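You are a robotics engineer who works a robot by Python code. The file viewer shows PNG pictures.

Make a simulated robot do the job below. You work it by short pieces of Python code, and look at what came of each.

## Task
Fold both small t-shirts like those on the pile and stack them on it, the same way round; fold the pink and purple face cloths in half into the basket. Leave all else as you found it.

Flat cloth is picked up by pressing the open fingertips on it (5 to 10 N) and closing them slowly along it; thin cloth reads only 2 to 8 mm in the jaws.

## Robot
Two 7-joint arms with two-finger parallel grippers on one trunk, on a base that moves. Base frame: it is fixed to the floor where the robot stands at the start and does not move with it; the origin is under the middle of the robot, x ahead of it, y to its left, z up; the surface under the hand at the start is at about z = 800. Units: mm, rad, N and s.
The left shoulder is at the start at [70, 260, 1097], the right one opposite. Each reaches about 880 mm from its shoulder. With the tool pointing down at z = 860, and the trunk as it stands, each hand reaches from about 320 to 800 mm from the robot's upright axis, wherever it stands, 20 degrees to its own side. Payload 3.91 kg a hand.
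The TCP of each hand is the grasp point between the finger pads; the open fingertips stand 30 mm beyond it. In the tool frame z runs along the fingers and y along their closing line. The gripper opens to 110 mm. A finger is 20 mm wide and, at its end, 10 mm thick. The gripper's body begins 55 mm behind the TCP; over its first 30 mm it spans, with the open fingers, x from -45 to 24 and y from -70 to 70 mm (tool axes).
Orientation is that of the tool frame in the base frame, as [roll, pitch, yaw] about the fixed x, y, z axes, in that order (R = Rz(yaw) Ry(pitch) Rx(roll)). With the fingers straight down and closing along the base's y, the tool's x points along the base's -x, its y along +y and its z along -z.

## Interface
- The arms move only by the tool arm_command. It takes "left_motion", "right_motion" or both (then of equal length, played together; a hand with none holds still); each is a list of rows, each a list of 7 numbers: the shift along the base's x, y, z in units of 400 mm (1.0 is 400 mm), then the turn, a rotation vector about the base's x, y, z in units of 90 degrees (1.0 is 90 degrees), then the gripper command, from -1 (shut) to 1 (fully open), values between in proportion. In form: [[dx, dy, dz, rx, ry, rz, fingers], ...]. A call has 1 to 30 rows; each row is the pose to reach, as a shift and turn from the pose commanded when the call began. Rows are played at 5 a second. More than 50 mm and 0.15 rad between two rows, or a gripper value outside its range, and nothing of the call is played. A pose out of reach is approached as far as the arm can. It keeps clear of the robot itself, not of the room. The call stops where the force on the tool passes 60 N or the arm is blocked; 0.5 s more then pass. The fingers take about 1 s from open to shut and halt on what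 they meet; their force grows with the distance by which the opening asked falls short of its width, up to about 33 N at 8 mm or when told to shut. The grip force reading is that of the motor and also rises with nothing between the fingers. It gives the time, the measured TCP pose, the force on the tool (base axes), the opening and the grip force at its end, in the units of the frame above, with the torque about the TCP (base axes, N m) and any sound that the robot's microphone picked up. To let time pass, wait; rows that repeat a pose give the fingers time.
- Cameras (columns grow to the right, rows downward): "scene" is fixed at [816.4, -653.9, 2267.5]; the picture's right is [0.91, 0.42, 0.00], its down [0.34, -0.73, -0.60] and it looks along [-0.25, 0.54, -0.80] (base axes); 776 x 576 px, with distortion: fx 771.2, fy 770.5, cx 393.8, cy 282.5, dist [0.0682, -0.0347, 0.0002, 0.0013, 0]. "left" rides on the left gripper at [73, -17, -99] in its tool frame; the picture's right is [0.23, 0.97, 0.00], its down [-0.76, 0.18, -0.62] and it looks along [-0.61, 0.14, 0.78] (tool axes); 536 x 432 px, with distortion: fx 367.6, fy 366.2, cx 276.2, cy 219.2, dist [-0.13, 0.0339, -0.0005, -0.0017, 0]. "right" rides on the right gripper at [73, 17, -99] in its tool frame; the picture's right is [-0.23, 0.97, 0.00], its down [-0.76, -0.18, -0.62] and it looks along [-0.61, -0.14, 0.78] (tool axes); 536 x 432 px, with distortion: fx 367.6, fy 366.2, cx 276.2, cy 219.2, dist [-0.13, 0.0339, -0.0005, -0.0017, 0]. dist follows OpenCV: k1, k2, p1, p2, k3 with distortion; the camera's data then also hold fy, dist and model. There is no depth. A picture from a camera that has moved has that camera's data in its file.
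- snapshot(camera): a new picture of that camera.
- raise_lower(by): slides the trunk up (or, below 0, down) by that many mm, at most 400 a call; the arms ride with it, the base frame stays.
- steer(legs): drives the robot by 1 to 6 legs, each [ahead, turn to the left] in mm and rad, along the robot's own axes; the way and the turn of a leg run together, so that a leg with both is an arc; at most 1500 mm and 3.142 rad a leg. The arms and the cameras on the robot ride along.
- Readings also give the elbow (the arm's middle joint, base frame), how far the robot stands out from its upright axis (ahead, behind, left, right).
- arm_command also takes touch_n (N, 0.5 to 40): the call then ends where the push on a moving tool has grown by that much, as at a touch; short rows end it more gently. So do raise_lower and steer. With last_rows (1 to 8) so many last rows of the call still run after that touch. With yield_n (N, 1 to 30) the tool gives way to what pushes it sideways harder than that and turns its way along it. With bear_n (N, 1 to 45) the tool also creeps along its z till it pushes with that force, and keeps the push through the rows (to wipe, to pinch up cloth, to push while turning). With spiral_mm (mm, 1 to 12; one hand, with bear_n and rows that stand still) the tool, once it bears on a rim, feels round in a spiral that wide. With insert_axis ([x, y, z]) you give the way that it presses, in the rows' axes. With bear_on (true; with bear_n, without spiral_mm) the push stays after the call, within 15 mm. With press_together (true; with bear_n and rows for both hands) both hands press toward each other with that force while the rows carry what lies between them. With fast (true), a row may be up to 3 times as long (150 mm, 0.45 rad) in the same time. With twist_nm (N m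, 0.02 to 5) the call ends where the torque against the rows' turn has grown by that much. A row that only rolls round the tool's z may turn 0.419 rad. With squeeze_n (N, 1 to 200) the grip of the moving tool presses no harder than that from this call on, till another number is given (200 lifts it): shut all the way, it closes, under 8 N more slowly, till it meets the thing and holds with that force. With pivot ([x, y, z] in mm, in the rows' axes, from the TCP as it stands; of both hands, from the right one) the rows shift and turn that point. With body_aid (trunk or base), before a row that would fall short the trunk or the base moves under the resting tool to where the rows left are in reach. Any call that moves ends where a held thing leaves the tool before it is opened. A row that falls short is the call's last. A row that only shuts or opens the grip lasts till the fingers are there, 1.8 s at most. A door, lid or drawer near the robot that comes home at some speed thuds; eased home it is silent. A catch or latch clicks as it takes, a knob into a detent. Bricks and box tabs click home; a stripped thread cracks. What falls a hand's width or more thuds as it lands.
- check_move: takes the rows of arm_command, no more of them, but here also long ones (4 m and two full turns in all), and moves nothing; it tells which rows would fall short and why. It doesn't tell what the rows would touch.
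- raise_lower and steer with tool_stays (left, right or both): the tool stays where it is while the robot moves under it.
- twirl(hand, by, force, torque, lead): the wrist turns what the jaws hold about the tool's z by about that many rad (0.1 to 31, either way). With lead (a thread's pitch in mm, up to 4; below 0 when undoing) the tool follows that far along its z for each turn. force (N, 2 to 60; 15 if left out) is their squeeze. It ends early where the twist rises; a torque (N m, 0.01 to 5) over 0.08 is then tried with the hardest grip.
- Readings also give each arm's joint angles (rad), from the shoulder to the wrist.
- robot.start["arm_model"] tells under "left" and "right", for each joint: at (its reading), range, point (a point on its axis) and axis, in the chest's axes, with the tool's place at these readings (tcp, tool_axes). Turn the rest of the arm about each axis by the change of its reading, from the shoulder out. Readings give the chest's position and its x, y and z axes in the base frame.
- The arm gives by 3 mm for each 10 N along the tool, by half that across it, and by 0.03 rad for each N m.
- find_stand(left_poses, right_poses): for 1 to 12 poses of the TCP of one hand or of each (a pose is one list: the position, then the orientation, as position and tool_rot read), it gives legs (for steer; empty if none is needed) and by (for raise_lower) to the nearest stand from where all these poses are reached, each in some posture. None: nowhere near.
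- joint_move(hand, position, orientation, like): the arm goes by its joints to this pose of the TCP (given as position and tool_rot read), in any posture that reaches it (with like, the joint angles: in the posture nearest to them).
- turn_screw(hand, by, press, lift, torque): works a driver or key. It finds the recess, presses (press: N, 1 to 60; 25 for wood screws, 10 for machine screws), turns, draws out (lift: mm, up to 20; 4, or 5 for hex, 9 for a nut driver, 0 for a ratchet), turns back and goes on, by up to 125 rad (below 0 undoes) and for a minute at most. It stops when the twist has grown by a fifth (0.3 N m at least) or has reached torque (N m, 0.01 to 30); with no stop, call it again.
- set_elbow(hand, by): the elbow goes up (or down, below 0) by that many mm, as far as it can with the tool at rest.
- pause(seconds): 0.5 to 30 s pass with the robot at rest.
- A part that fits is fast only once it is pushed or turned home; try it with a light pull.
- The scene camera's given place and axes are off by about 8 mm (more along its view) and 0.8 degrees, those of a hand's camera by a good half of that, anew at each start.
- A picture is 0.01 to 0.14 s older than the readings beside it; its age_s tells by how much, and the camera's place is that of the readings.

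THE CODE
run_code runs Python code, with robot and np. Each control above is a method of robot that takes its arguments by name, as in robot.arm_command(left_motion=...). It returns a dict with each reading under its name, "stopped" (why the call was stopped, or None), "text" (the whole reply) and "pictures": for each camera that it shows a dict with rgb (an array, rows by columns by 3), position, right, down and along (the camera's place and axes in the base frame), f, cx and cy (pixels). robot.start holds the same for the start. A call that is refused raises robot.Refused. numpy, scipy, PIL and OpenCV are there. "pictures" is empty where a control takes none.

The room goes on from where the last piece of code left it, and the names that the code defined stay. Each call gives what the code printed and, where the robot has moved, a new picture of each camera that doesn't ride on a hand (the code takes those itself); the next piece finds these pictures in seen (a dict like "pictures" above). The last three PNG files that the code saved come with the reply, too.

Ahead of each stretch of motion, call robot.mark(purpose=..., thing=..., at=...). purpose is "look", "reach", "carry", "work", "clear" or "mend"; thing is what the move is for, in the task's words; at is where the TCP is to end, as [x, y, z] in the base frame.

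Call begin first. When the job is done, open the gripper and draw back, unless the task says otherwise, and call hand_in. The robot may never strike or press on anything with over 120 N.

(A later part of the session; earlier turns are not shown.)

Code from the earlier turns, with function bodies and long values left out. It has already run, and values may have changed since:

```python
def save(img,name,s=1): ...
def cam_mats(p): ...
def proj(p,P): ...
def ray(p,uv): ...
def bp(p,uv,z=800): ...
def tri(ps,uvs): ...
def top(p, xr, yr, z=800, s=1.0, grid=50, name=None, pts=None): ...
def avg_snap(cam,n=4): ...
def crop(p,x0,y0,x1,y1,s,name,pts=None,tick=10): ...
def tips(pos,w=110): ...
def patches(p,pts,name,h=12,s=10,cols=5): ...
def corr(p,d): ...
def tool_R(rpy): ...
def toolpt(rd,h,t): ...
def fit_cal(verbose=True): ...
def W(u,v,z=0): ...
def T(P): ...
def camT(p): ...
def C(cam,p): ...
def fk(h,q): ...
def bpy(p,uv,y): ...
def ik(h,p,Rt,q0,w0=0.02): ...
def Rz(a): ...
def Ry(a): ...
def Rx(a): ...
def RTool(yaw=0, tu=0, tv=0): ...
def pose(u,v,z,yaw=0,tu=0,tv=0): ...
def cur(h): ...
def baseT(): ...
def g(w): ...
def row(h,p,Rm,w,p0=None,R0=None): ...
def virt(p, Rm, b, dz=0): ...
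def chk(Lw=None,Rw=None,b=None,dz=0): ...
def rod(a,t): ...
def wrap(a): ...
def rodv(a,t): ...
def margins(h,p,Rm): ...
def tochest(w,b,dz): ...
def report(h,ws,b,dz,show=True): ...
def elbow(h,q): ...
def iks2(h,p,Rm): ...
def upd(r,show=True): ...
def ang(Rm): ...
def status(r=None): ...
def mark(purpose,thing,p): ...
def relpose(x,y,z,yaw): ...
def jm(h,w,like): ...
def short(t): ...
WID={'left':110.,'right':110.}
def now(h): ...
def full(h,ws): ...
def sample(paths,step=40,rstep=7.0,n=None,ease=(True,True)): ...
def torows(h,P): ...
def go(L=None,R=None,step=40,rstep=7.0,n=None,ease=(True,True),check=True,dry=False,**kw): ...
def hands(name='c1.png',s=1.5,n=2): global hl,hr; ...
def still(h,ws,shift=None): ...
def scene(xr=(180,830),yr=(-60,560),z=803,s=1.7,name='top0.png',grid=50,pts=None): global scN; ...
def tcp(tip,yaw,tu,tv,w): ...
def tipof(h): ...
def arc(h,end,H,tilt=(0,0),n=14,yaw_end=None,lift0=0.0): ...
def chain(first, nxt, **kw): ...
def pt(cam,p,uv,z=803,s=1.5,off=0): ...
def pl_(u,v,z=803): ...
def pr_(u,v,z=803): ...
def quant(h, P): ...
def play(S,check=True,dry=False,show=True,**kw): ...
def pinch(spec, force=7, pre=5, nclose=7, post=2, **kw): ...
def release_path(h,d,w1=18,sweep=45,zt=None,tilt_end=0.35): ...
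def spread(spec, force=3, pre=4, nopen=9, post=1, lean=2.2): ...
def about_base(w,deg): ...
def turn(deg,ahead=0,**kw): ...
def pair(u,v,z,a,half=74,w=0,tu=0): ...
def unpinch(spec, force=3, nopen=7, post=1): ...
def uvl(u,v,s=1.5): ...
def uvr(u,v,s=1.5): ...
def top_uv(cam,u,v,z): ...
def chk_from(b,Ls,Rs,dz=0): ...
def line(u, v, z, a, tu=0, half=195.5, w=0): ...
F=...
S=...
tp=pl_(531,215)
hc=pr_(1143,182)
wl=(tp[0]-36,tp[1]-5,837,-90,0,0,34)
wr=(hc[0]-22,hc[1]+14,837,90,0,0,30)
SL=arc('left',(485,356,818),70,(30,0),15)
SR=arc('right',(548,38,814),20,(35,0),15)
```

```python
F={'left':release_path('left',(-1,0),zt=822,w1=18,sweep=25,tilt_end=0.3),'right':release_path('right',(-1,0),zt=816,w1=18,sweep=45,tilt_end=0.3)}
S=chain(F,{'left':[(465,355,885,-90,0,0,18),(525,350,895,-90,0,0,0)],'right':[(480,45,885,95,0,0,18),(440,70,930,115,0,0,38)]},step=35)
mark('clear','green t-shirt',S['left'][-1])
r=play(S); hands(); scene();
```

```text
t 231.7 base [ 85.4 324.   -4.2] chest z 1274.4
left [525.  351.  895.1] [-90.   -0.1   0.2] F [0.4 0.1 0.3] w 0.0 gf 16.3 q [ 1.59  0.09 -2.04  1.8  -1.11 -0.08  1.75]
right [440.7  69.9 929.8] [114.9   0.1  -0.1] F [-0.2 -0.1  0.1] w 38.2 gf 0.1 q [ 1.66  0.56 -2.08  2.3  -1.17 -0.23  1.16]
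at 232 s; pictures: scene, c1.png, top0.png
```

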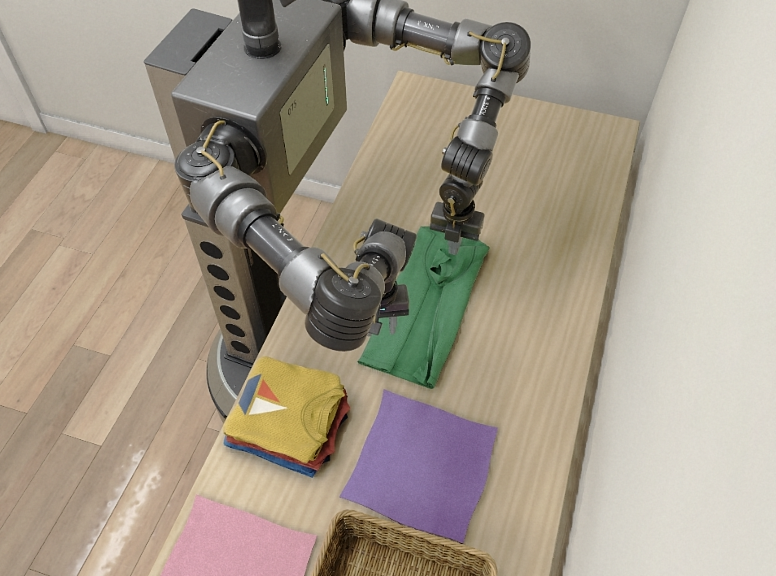

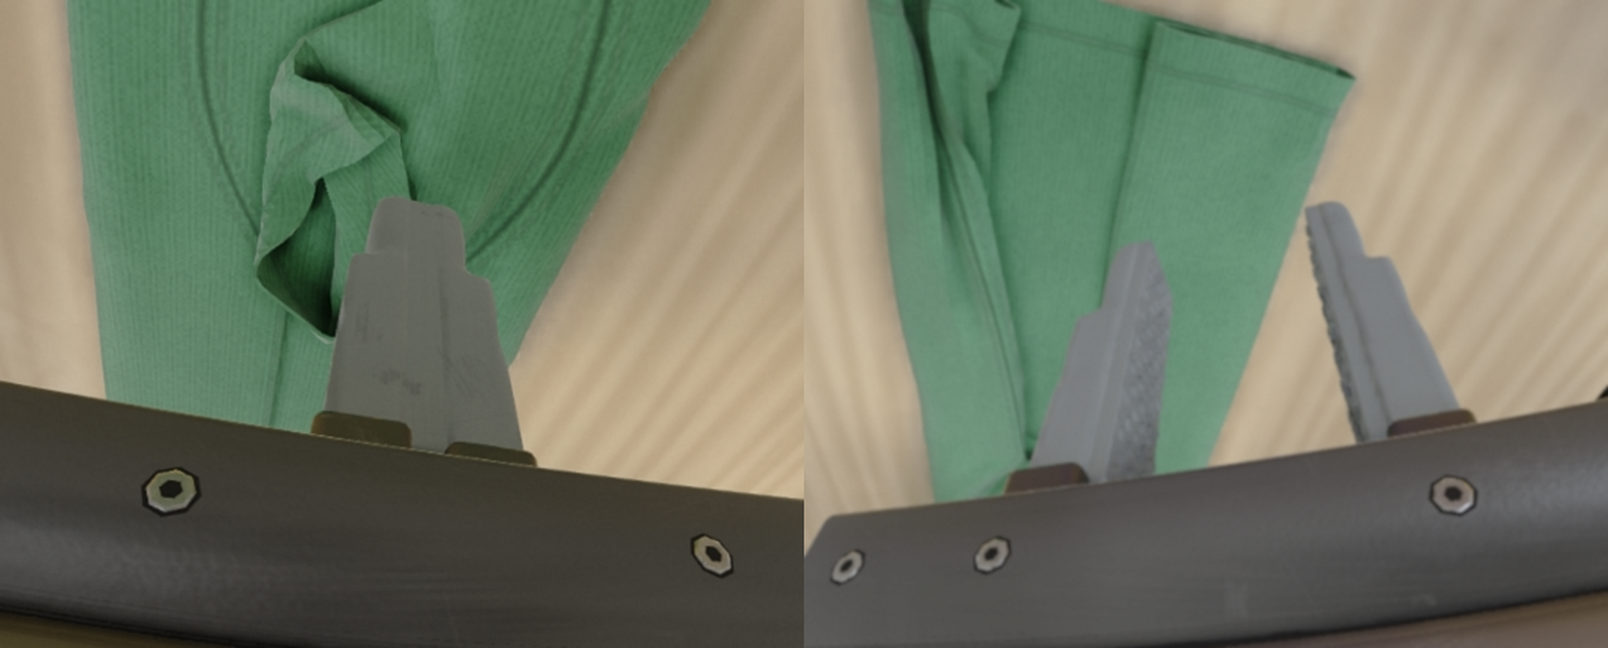

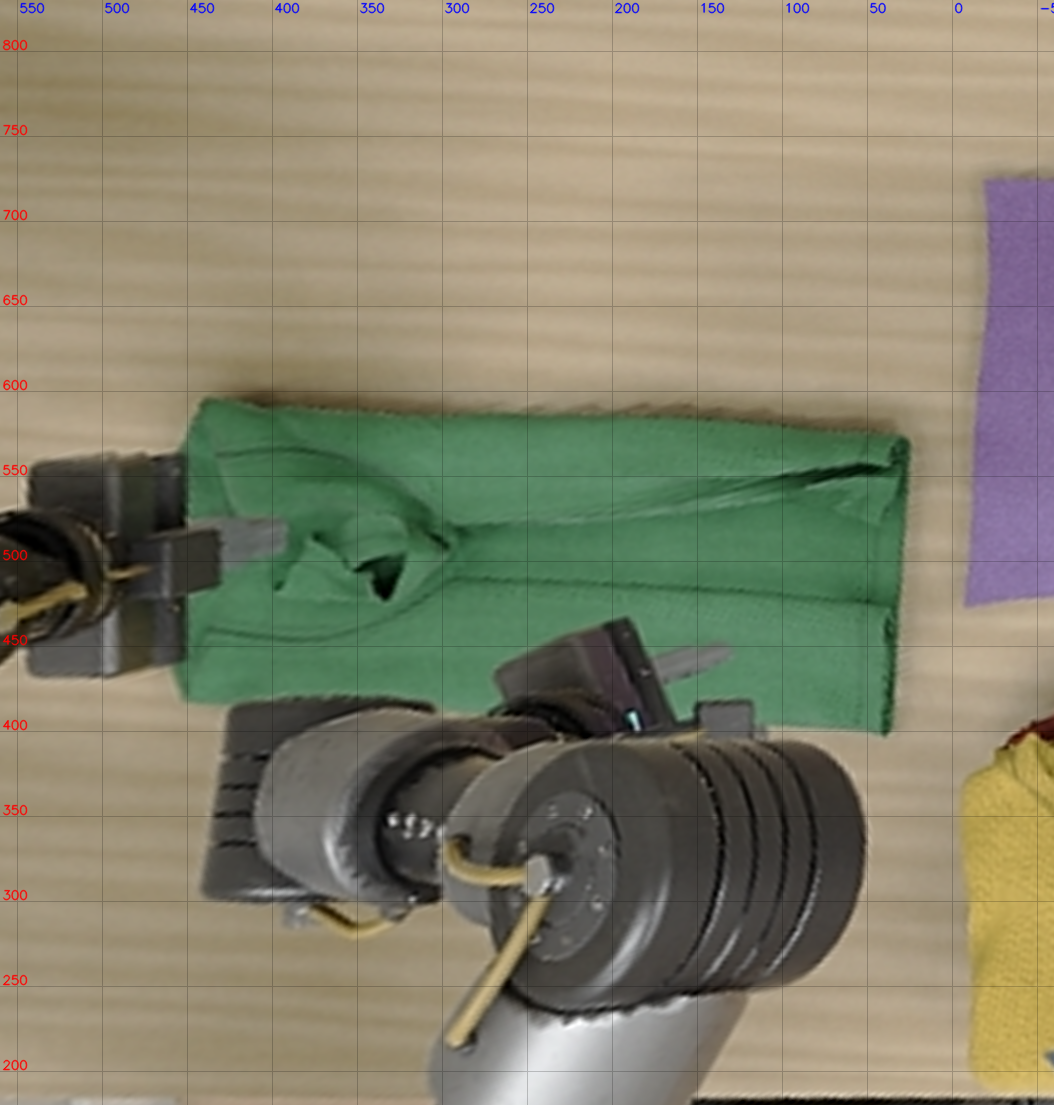

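```python
mark('work','green t-shirt',(500,352,838))
r=go(L=[(543,352,868,-90,-2,0,0),(544,352,844,-90,-2,0,0)],step=22)
r=spread({'left':((0,0),(-1,0),92)},force=4,pre=5,nopen=10,lean=2.0)
hands(); scene();
```

```text
t 233.8 base [ 85.4 324.   -4.2] chest z 1274.5
left [543.6 351.1 844.6] [-89.9  -1.9  -0. ] F [0.5 0.3 0.1] w 0.0 gf 16.2 q [ 1.5   0.07 -2.11  1.62 -1.03 -0.06  1.61]
right [440.4  69.9 929.5] [114.8  -0.   -0. ] F [-0.2 -0.1  0. ] w 38.2 gf 0.1 q [ 1.66  0.56 -2.08  2.3  -1.17 -0.23  1.16]
t 237.6 base [ 85.4 324.   -4.2] chest z 1274.5
left [497.7 351.7 839.9] [-90.   -1.7   0. ] F [0.3 0.2 0.5] w 91.8 gf 0.0 q [ 1.47  0.07 -2.09  1.77 -1.06 -0.17  1.74]
right [440.3  69.9 929.6] [114.8  -0.   -0. ] F [-0.2 -0.1 -0.1] w 38.2 gf 0.1 q [ 1.66  0.56 -2.08  2.3  -1.17 -0.23  1.17]
at 238 s; pictures: scene, c1.png, top0.png
```

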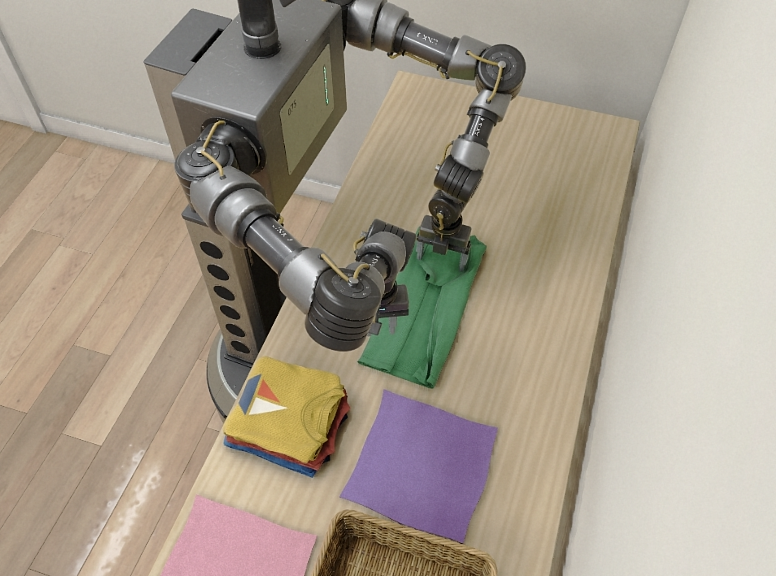

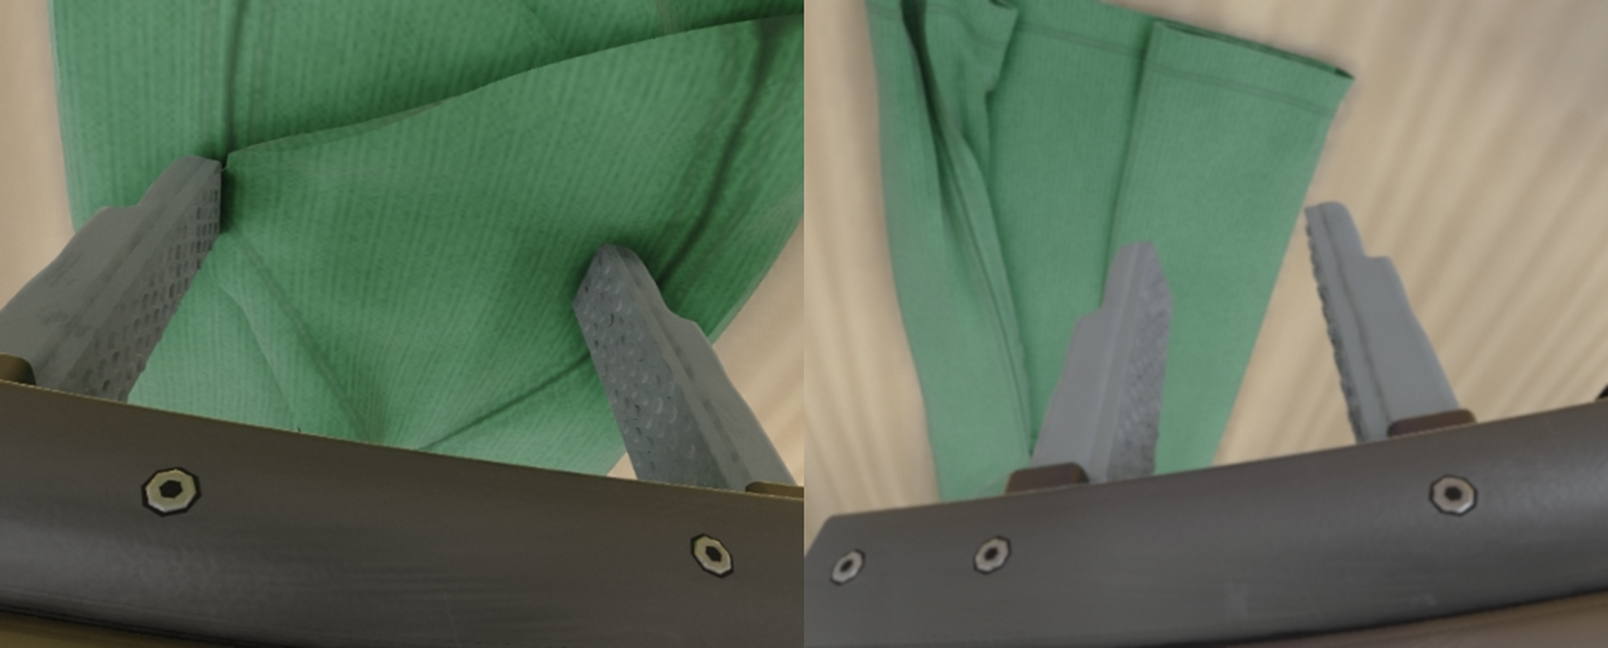

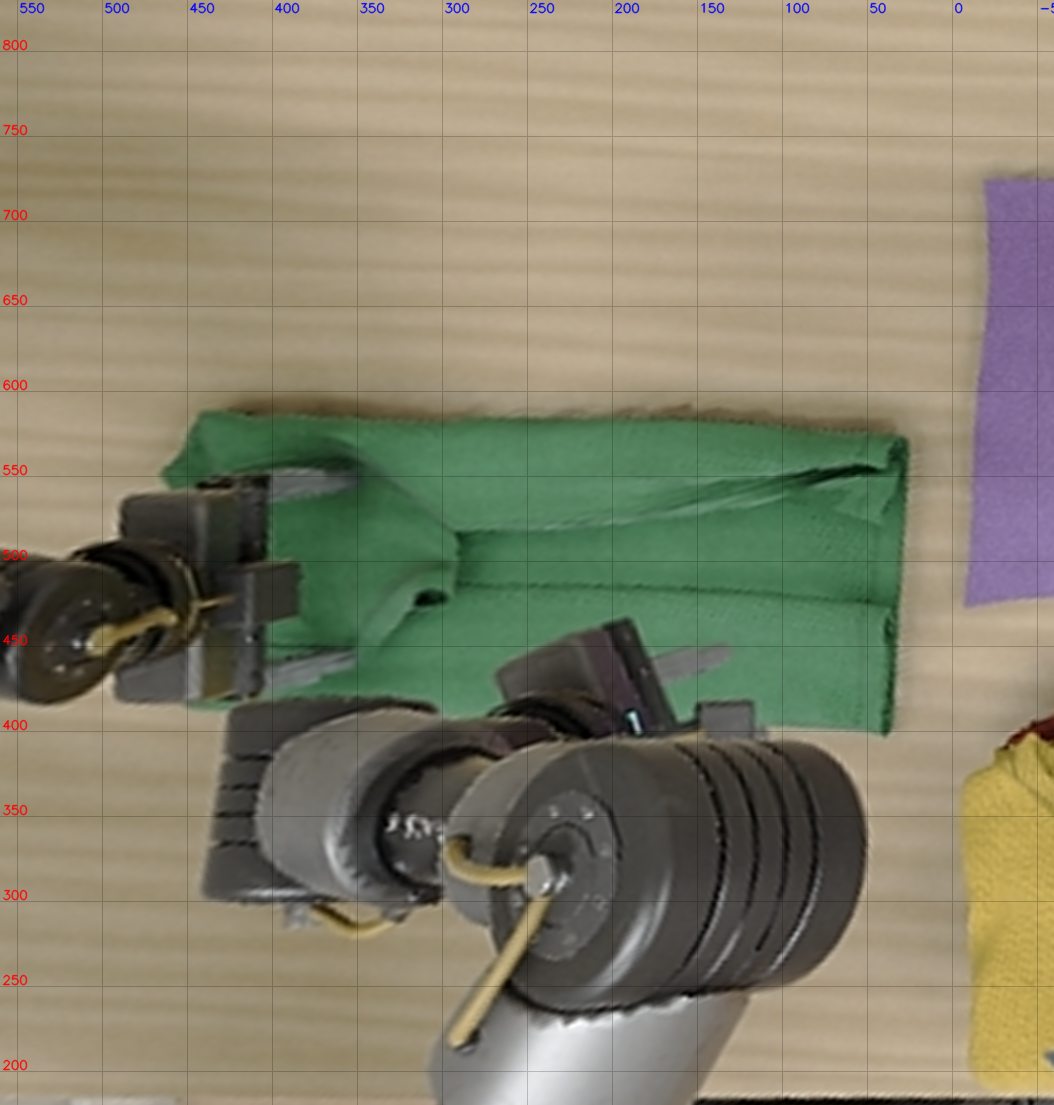

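```python
bu,bv,ba=baseT()
for hd in(ba,0,3):
    dl=hd-ba
    Ls=[(500,352,880,-92),(560,340,905,-140)]+[about_base(w,-dl) for w in[(574,412,900,-180),(574,412,830,-180,0,-2),(572,385,870,-180),(570,275,952,-180)]]
    Rs=[(440,100,930,120),(438,200,915,140)]+[about_base(w,-dl) for w in[(426,420,900,180),(426,420,830,180,0,-2),(424,390,870,180),(420,275,952,180)]]
    print(round(hd,1),short(chk(Ls,Rs)))
```

```text
-4.2 every row is in reach
0 every row is in reach
3 every row is in reach
at 238 s; pictures: scene
```

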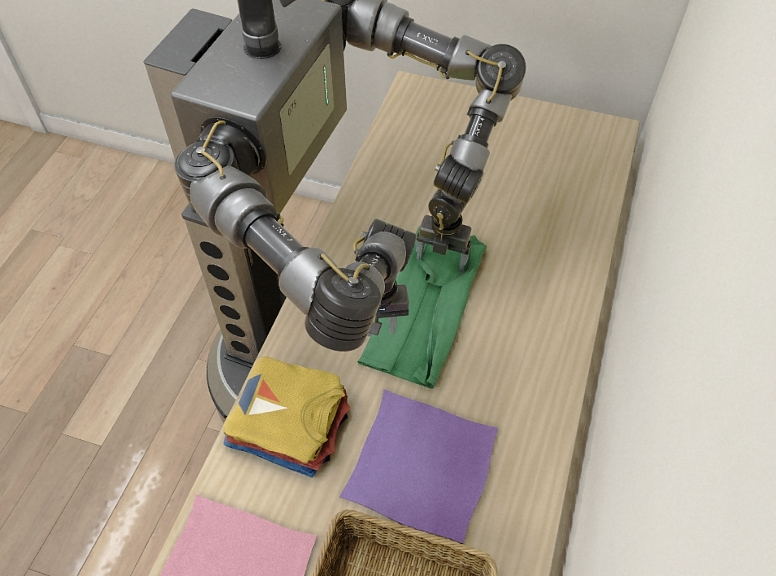

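```python
mark('reach','green t-shirt',(575,412,895))
r=go(L=[(502,352,878,-94,0,0,92),(562,372,908,-140,0,0,38),(575,412,895,-180,0,0,38)],R=[(438,110,930,122,0,0,38),(430,270,918,150,0,0,38),(425,417,895,180,0,0,38)],step=42,rstep=7.5)
hands(); scene();
```

```text
t 241.0 base [ 85.4 324.   -4.2] chest z 1276.1
left [574.9 411.9 893.5] [-179.7   -0.2    0.1] F [ 0.1  0.2 -0.3] w 40.0 gf 0.0 q [ 1.69  0.18 -2.24  1.75 -0.92  0.01  0.03]
right [424.9 417.5 893.7] [-180.    -0.4   -0.1] F [-0.5 -0.3  0. ] w 38.2 gf 0.1 q [ 1.52 -0.4  -1.97  1.6  -1.19 -0.04  0.36]
at 241 s; pictures: scene, c1.png, top0.png
```

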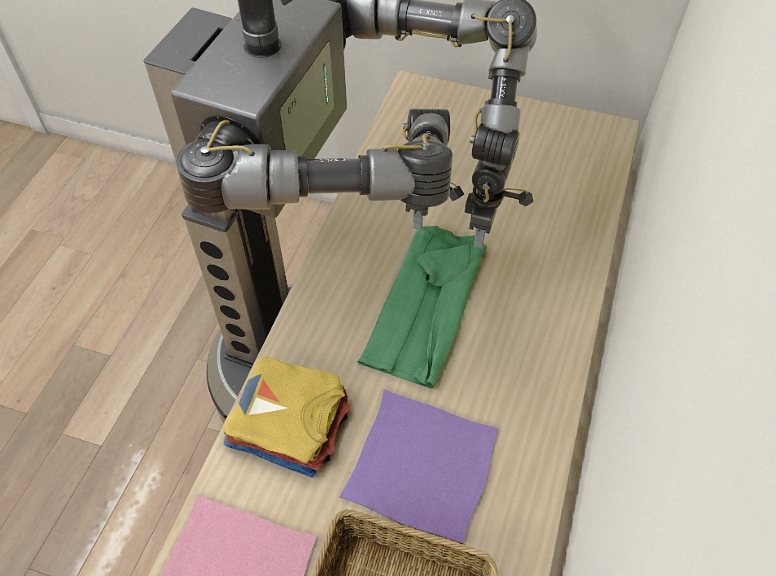

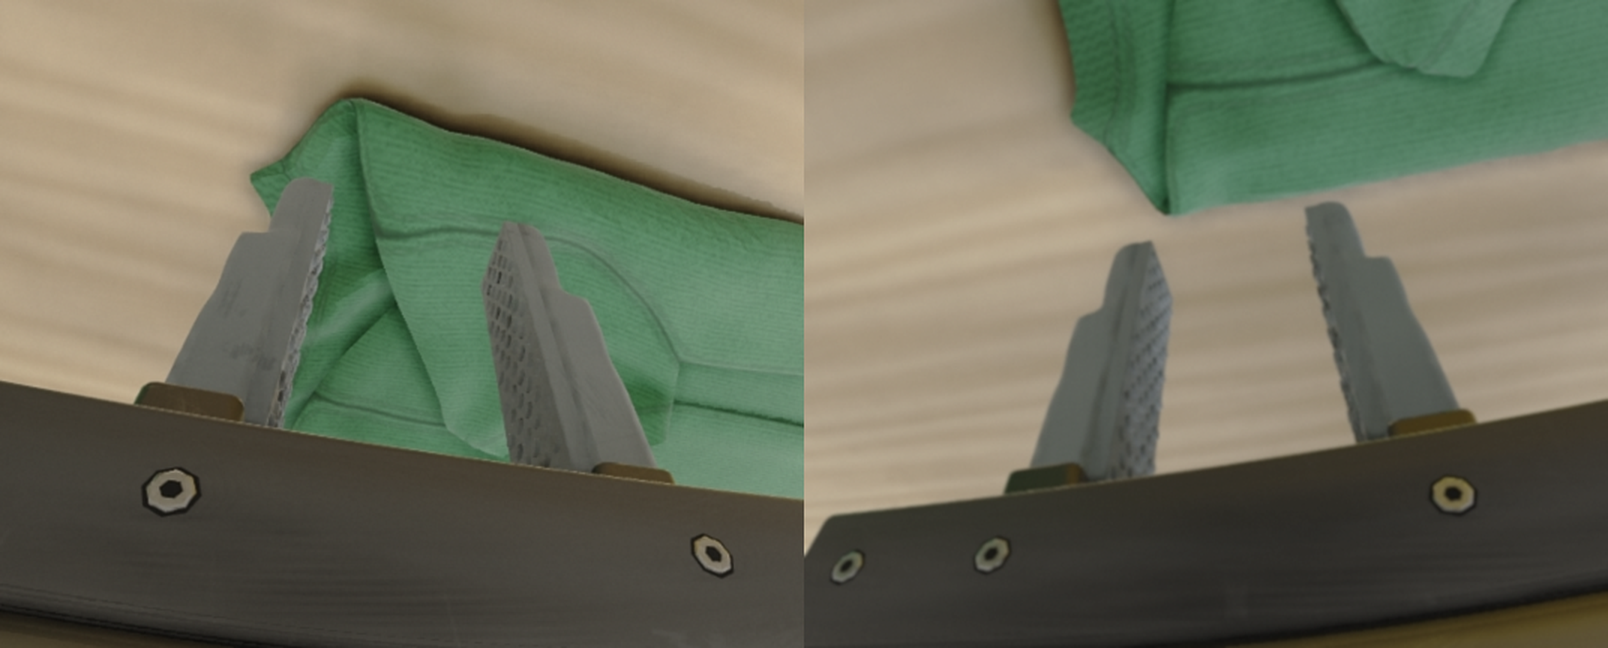

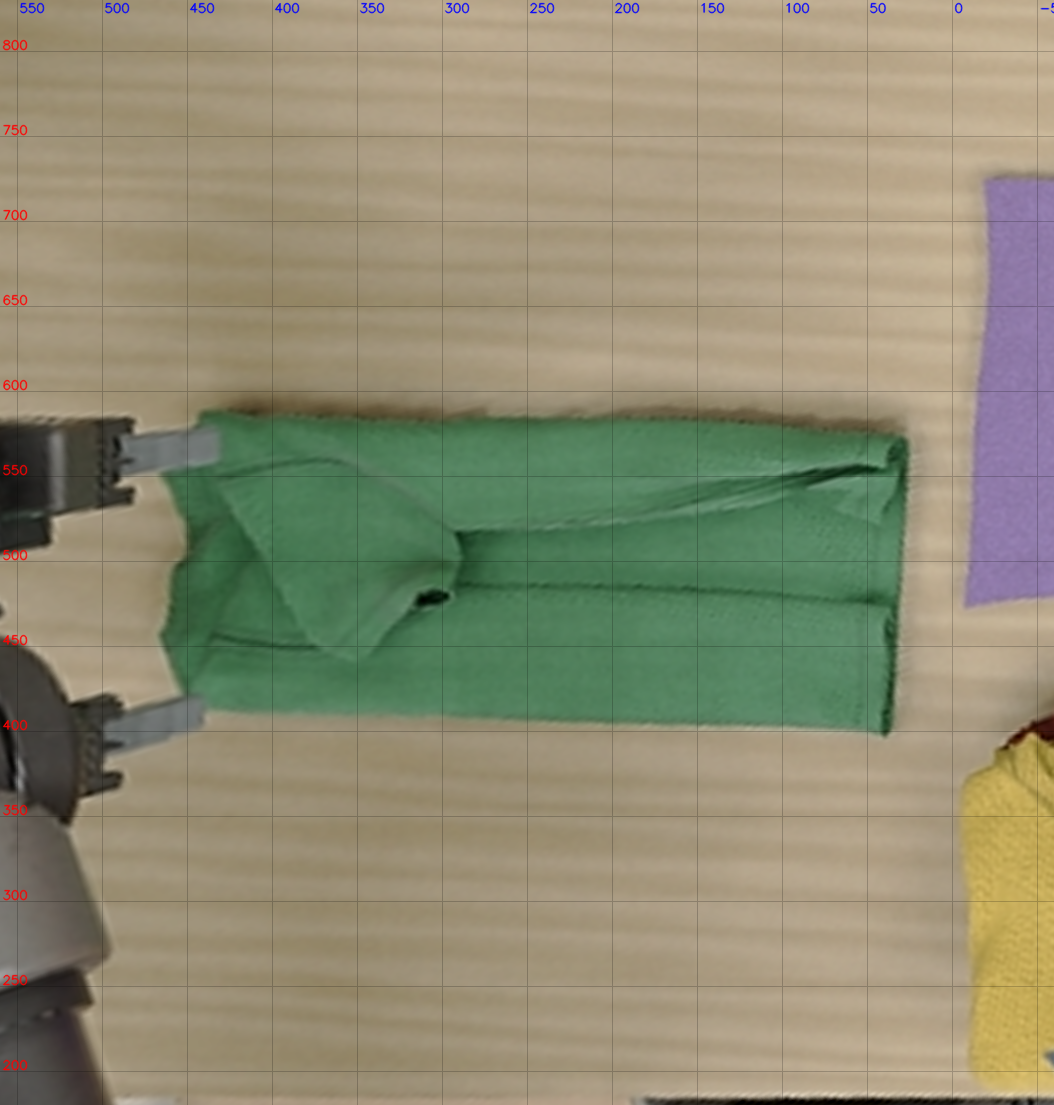

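```python
cf=pl_(352,99,808); cn=pr_(1169,214,806); print(cf,cn,pl_(251,178),pr_(1072,120))
wl=(cf[0]-14,cf[1]-30,843,-180,0,-2,40); wr=(cn[0]+14,cn[1]-32,843,180,0,-2,38); print(wl,wr)
WID['left']=40.
mark('reach','green t-shirt',wl)
r=go(L=[wl],R=[wr],step=25)
mark('work','green t-shirt',(wl[0],wl[1]-17,835))
r=pinch({'left':((0,-1),1.0,(0,0)),'right':((0,-1),1.0,(0,0))},force=8,pre=6,nclose=6,post=1)
hands(); scene();
```

```text
[589.1 433.6 808. ] [414.2 445.1 806. ] [552.8 463.9 803. ] [455.  467.5 803. ]
(np.float64(575.1), np.float64(403.6), 843, -180, 0, -2, 40) (np.float64(428.2), np.float64(413.1), 843, 180, 0, -2, 38)
t 242.4 base [ 85.4 324.   -4.2] chest z 1275.0
left [575.3 403.7 843.6] [179.9   0.3  -1.9] F [ 0.3  0.1 -0.2] w 40.0 gf 0.1 q [ 1.55  0.19 -2.2   1.65 -0.9  -0.07 -0.06]
right [428.5 412.9 843.6] [-180.     0.1   -2.1] F [-0.6  0.2  0.4] w 38.2 gf 0.0 q [ 1.38 -0.41 -2.01  1.47 -1.23 -0.13  0.25]
t 245.8 base [ 85.4 324.   -4.2] chest z 1274.9
left [574.7 385.2 834.7] [179.9   0.2  -1.7] F [0.7 0.8 8.2] w 4.3 gf 16.6 q [ 1.52  0.14 -2.19  1.6  -0.91 -0.06 -0.06]
right [427.3 396.6 834.1] [-179.8    0.7   -2. ] F [0.3 0.7 9. ] w 5.0 gf 24.3 q [ 1.37 -0.37 -2.03  1.51 -1.22 -0.17  0.26]
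at 246 s; pictures: scene, c1.png, top0.png
```

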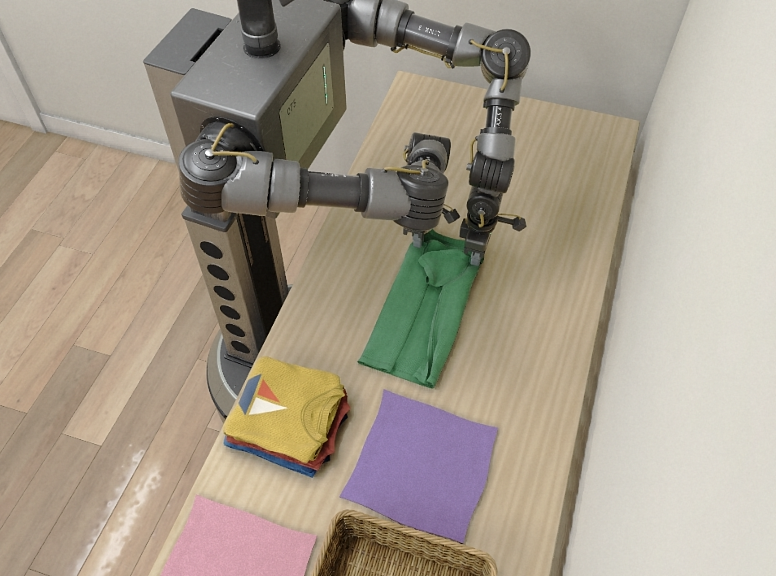

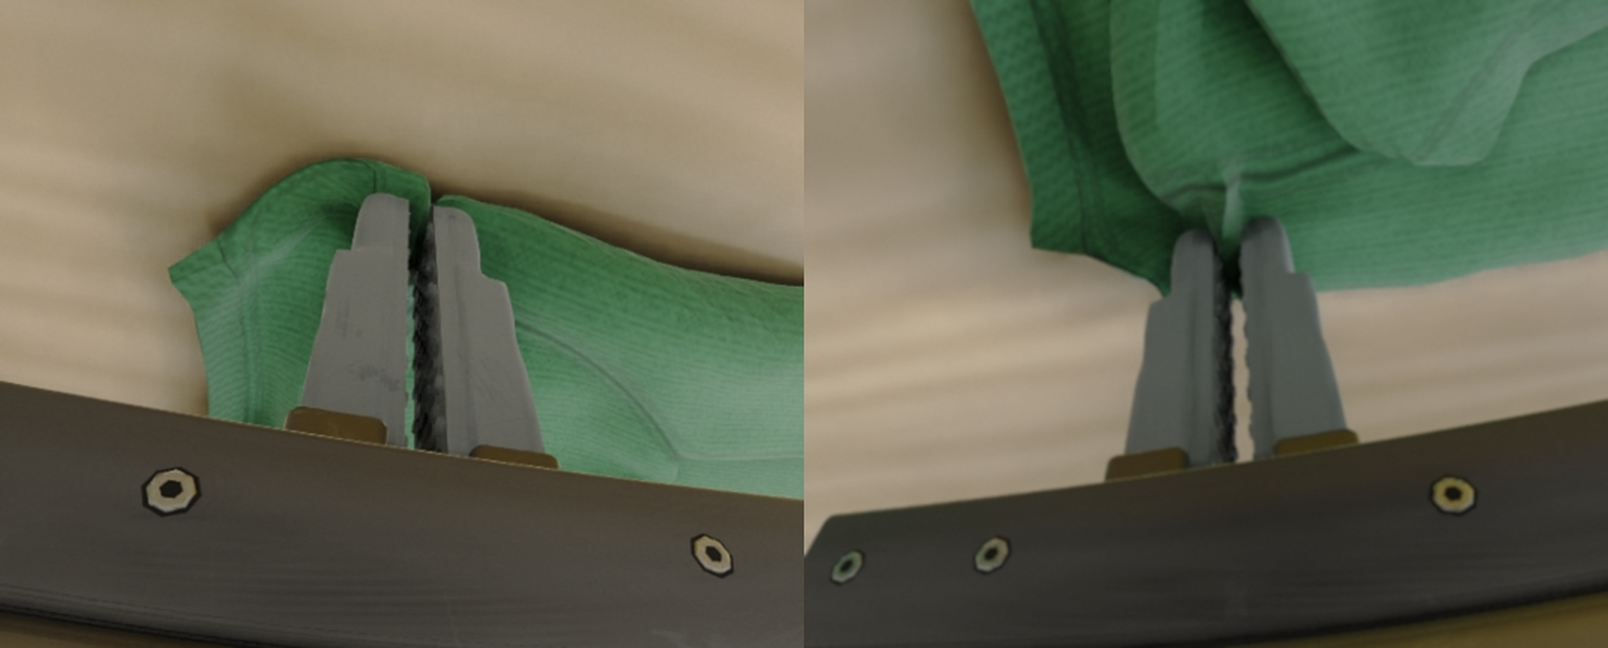

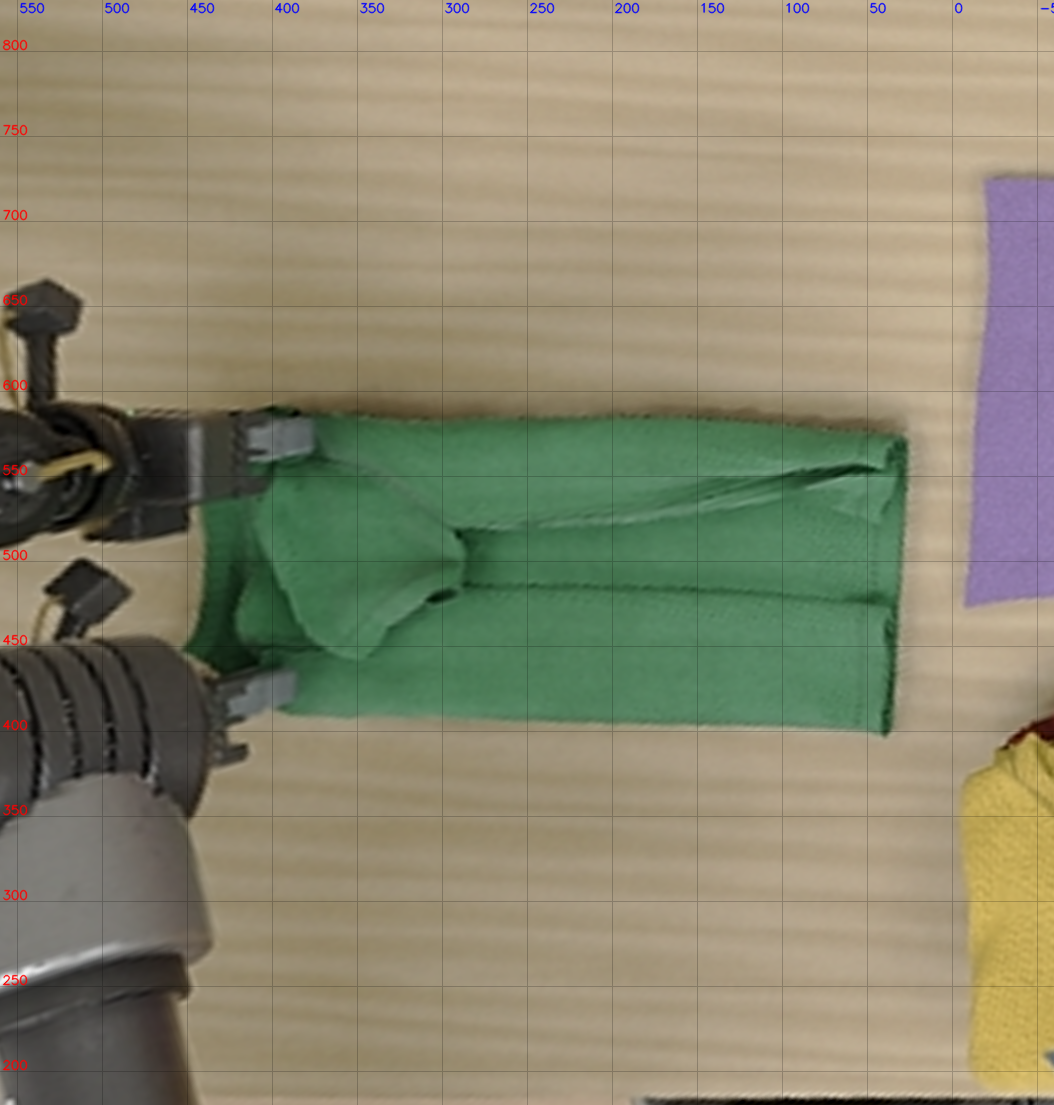

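```python
mark('work','green t-shirt',(571,262,950))
r=go(L=[(575,378,870,-180,0,0,0),(574,338,924,-180,0,0,0),(571,260,950,-180,0,0,0)],R=[(426,388,870,180,0,0,0),(422,346,924,180,0,0,0),(418,266,950,180,0,0,0)],step=26)
hands(); scN=avg_snap('scene',4); crop(scN,340,210,510,400,5,'c2.png')
bu,bv,ba=baseT()
for hd in(-20,-23,-26):
    Ls=[(571,260,950,-180),(566,150,920,-180),(563,88,845,-180),(560,82,845,-180),(560,185,880,-180),(560,185,838,-180),(560,110,1050,-180)]
    Rs=[(418,266,950,180),(413,150,920,180),(410,89,845,180),(414,82,845,180),(412,190,880,180),(412,190,838,180),(412,110,1050,180)]
    print(hd,short(chk(Ls,Rs,(bu,bv,hd))))
```

```text
t 248.6 base [ 85.4 324.   -4.2] chest z 1275.3
left [571.4 260.  948. ] [179.9  -0.3  -0.2] F [-0.1  0.2 -0.4] w 4.0 gf 15.4 q [ 1.7  -0.13 -2.03  1.47 -1.1   0.18  0.1 ]
right [418.7 264.4 947.6] [-179.8   -0.2    0. ] F [ 0.4  0.  -0.2] w 5.0 gf 16.9 q [ 1.69 -0.03 -1.96  2.15 -1.17 -0.11  0.49]
-20 every row is in reach
-23 every row is in reach
-26 every row is in reach
at 249 s; pictures: scene, c1.png, c2.png
```

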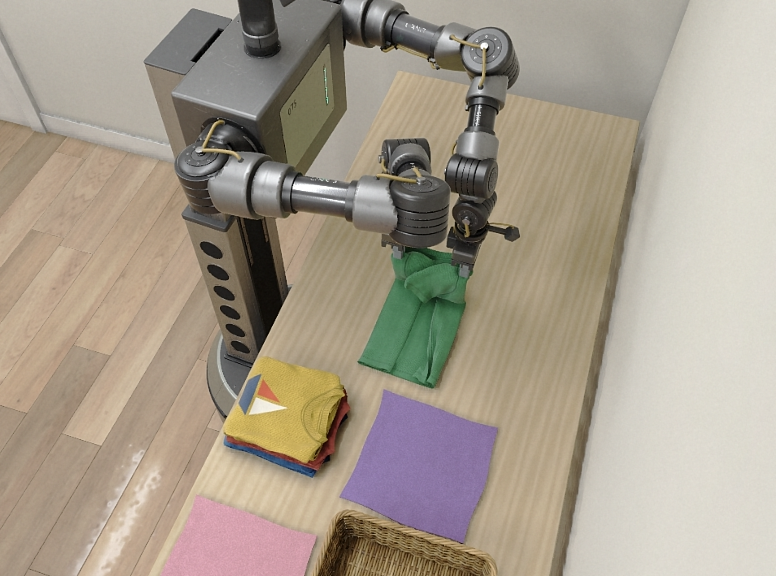

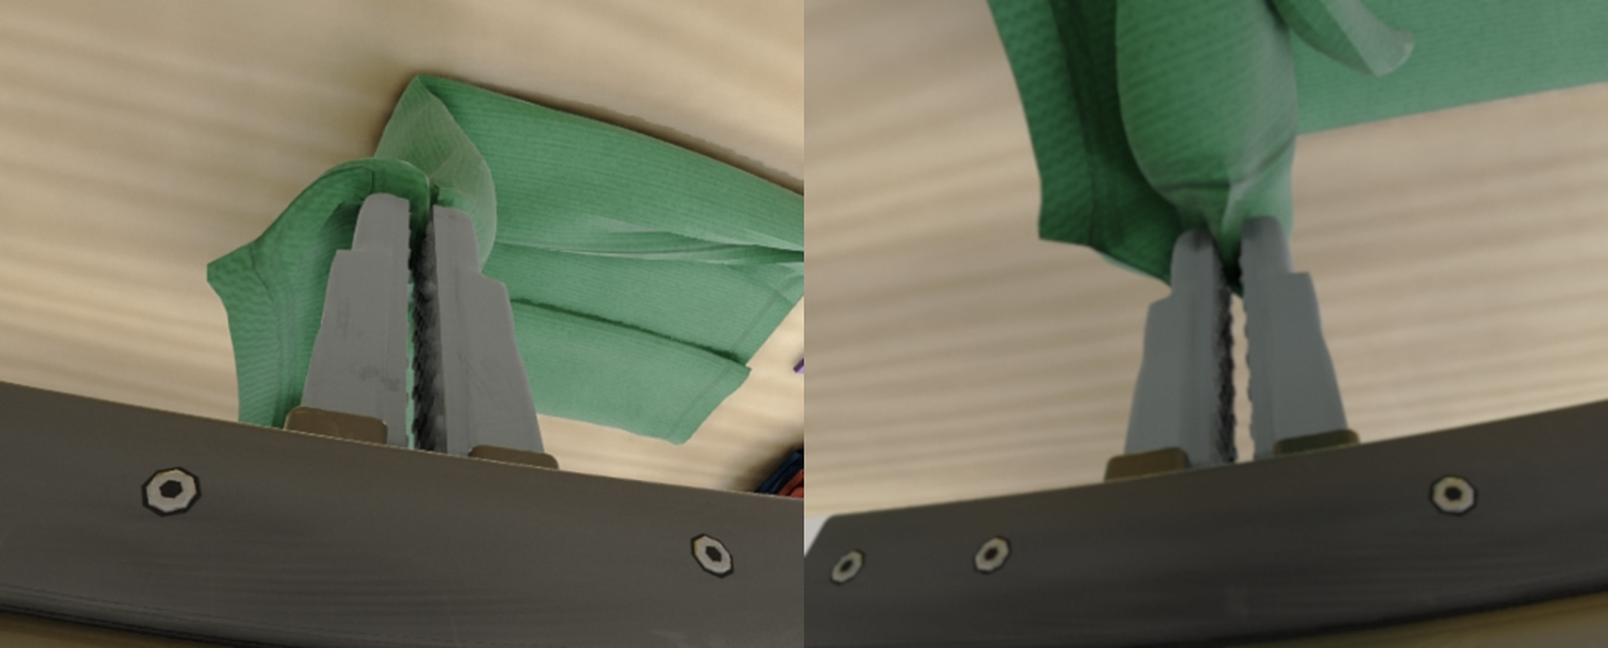

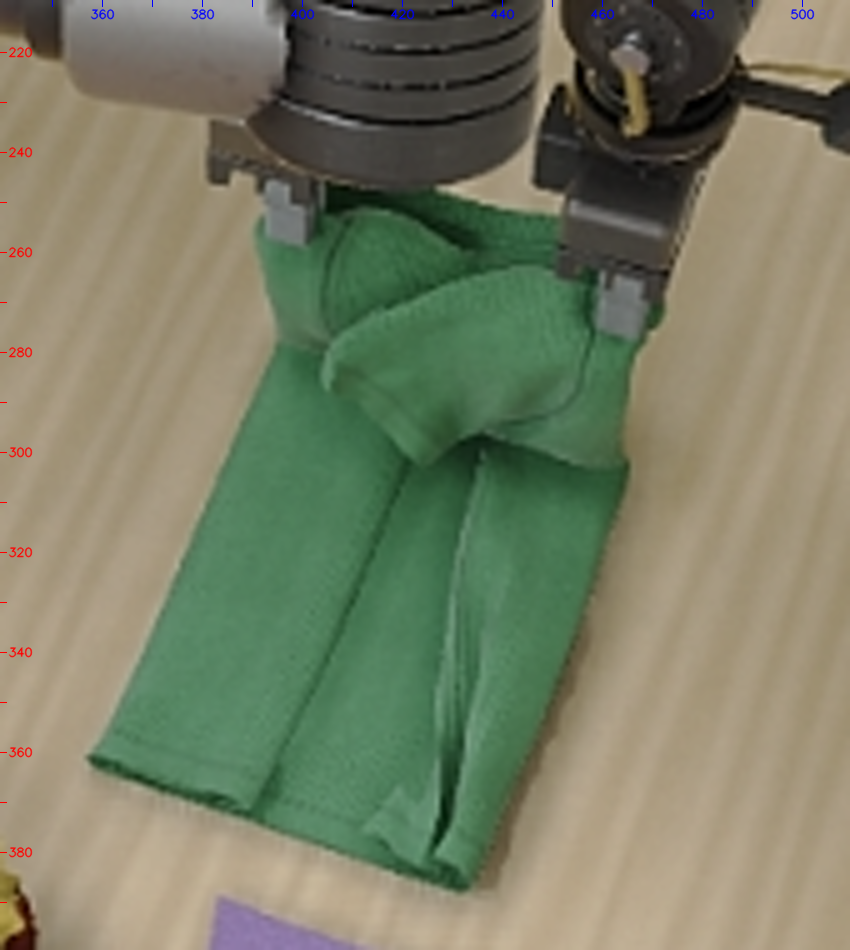

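```python
mark('work','green t-shirt',(563,88,851))
r=turn(-18,tool_stays='both')
r=go(L=[(568,188,944,-180,0,0,0),(565,118,902,-180,0,0,0),(563,88,851,-180,0,0,0)],R=[(415,191,944,180,0,0,0),(412,121,902,180,0,0,0),(410,91,851,180,0,0,0)],step=26)
a=now('left');b=now('right')
F={'left':np.array([np.r_[a[:2],a[2]+3,a[3],0,0,22],np.r_[a[0],a[1]-2,a[2]+5,a[3],0,0,22],np.r_[a[0],a[1]-4,a[2]+15,a[3],0,0,22]]),
   'right':np.array([np.r_[b[:2],b[2]+3,b[3],0,0,22],np.r_[b[0],b[1]-2,b[2]+5,b[3],0,0,22],np.r_[b[0],b[1]-4,b[2]+15,b[3],0,0,22]])}
S=chain(F,{'left':[(562,92,897,-180,0,0,22),(558,146,900,-180,0,0,22)],'right':[(412,95,897,180,0,0,22),(416,146,900,180,0,0,22)]},step=30)
mark('clear','green t-shirt',S['left'][-1])
r=play(S); hands(); scene(); crop(scN,345,280,475,400,7,'c2.png');
```

```text
t 252.6 base [ 84.9 319.  -21.9] chest z 1275.3
left [572.2 262.9 947.7] [-179.6   -0.1   -0.4] F [-0.4  0.2 -0.3] w 4.0 gf 15.8 q [ 1.72  0.27 -2.04  1.86 -1.11  0.02  0.36]
right [419.2 266.8 947. ] [-179.8   -0.4   -0.2] F [ 0.4 -0.1 -0.1] w 5.0 gf 16.7 q [ 1.68 -0.29 -1.92  1.86 -1.18  0.    0.18]
t 255.2 base [ 84.9 319.  -21.9] chest z 1275.6
left [563.1  87.8 852.2] [-180.     0.1    0. ] F [-0.6  0.5  1.8] w 4.0 gf 15.9 q [ 1.48 -0.25 -2.15  1.04 -1.04  0.19  0.18]
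right [410.   90.3 851.7] [-179.9   -0.1   -0.2] F [0.6 0.3 1.6] w 5.0 gf 17.1 q [ 1.52  0.13 -2.15  1.95 -1.04 -0.25 -0.19]
t 257.9 base [ 84.9 319.  -21.9] chest z 1275.5
left [557.5 145.7 899.1] [179.9   0.1   0. ] F [ 0.4 -0.3 -0.6] w 22.0 gf 0.0 q [ 1.59 -0.04 -2.04  1.44 -1.1   0.08  0.3 ]
right [415.2 146.5 899.3] [-179.9    0.3    0. ] F [-0.2 -0.2 -0.1] w 22.3 gf 0.0 q [ 1.6   0.01 -2.05  1.99 -1.12 -0.17 -0.01]
at 258 s; pictures: scene, c1.png, top0.png, c2.png
```

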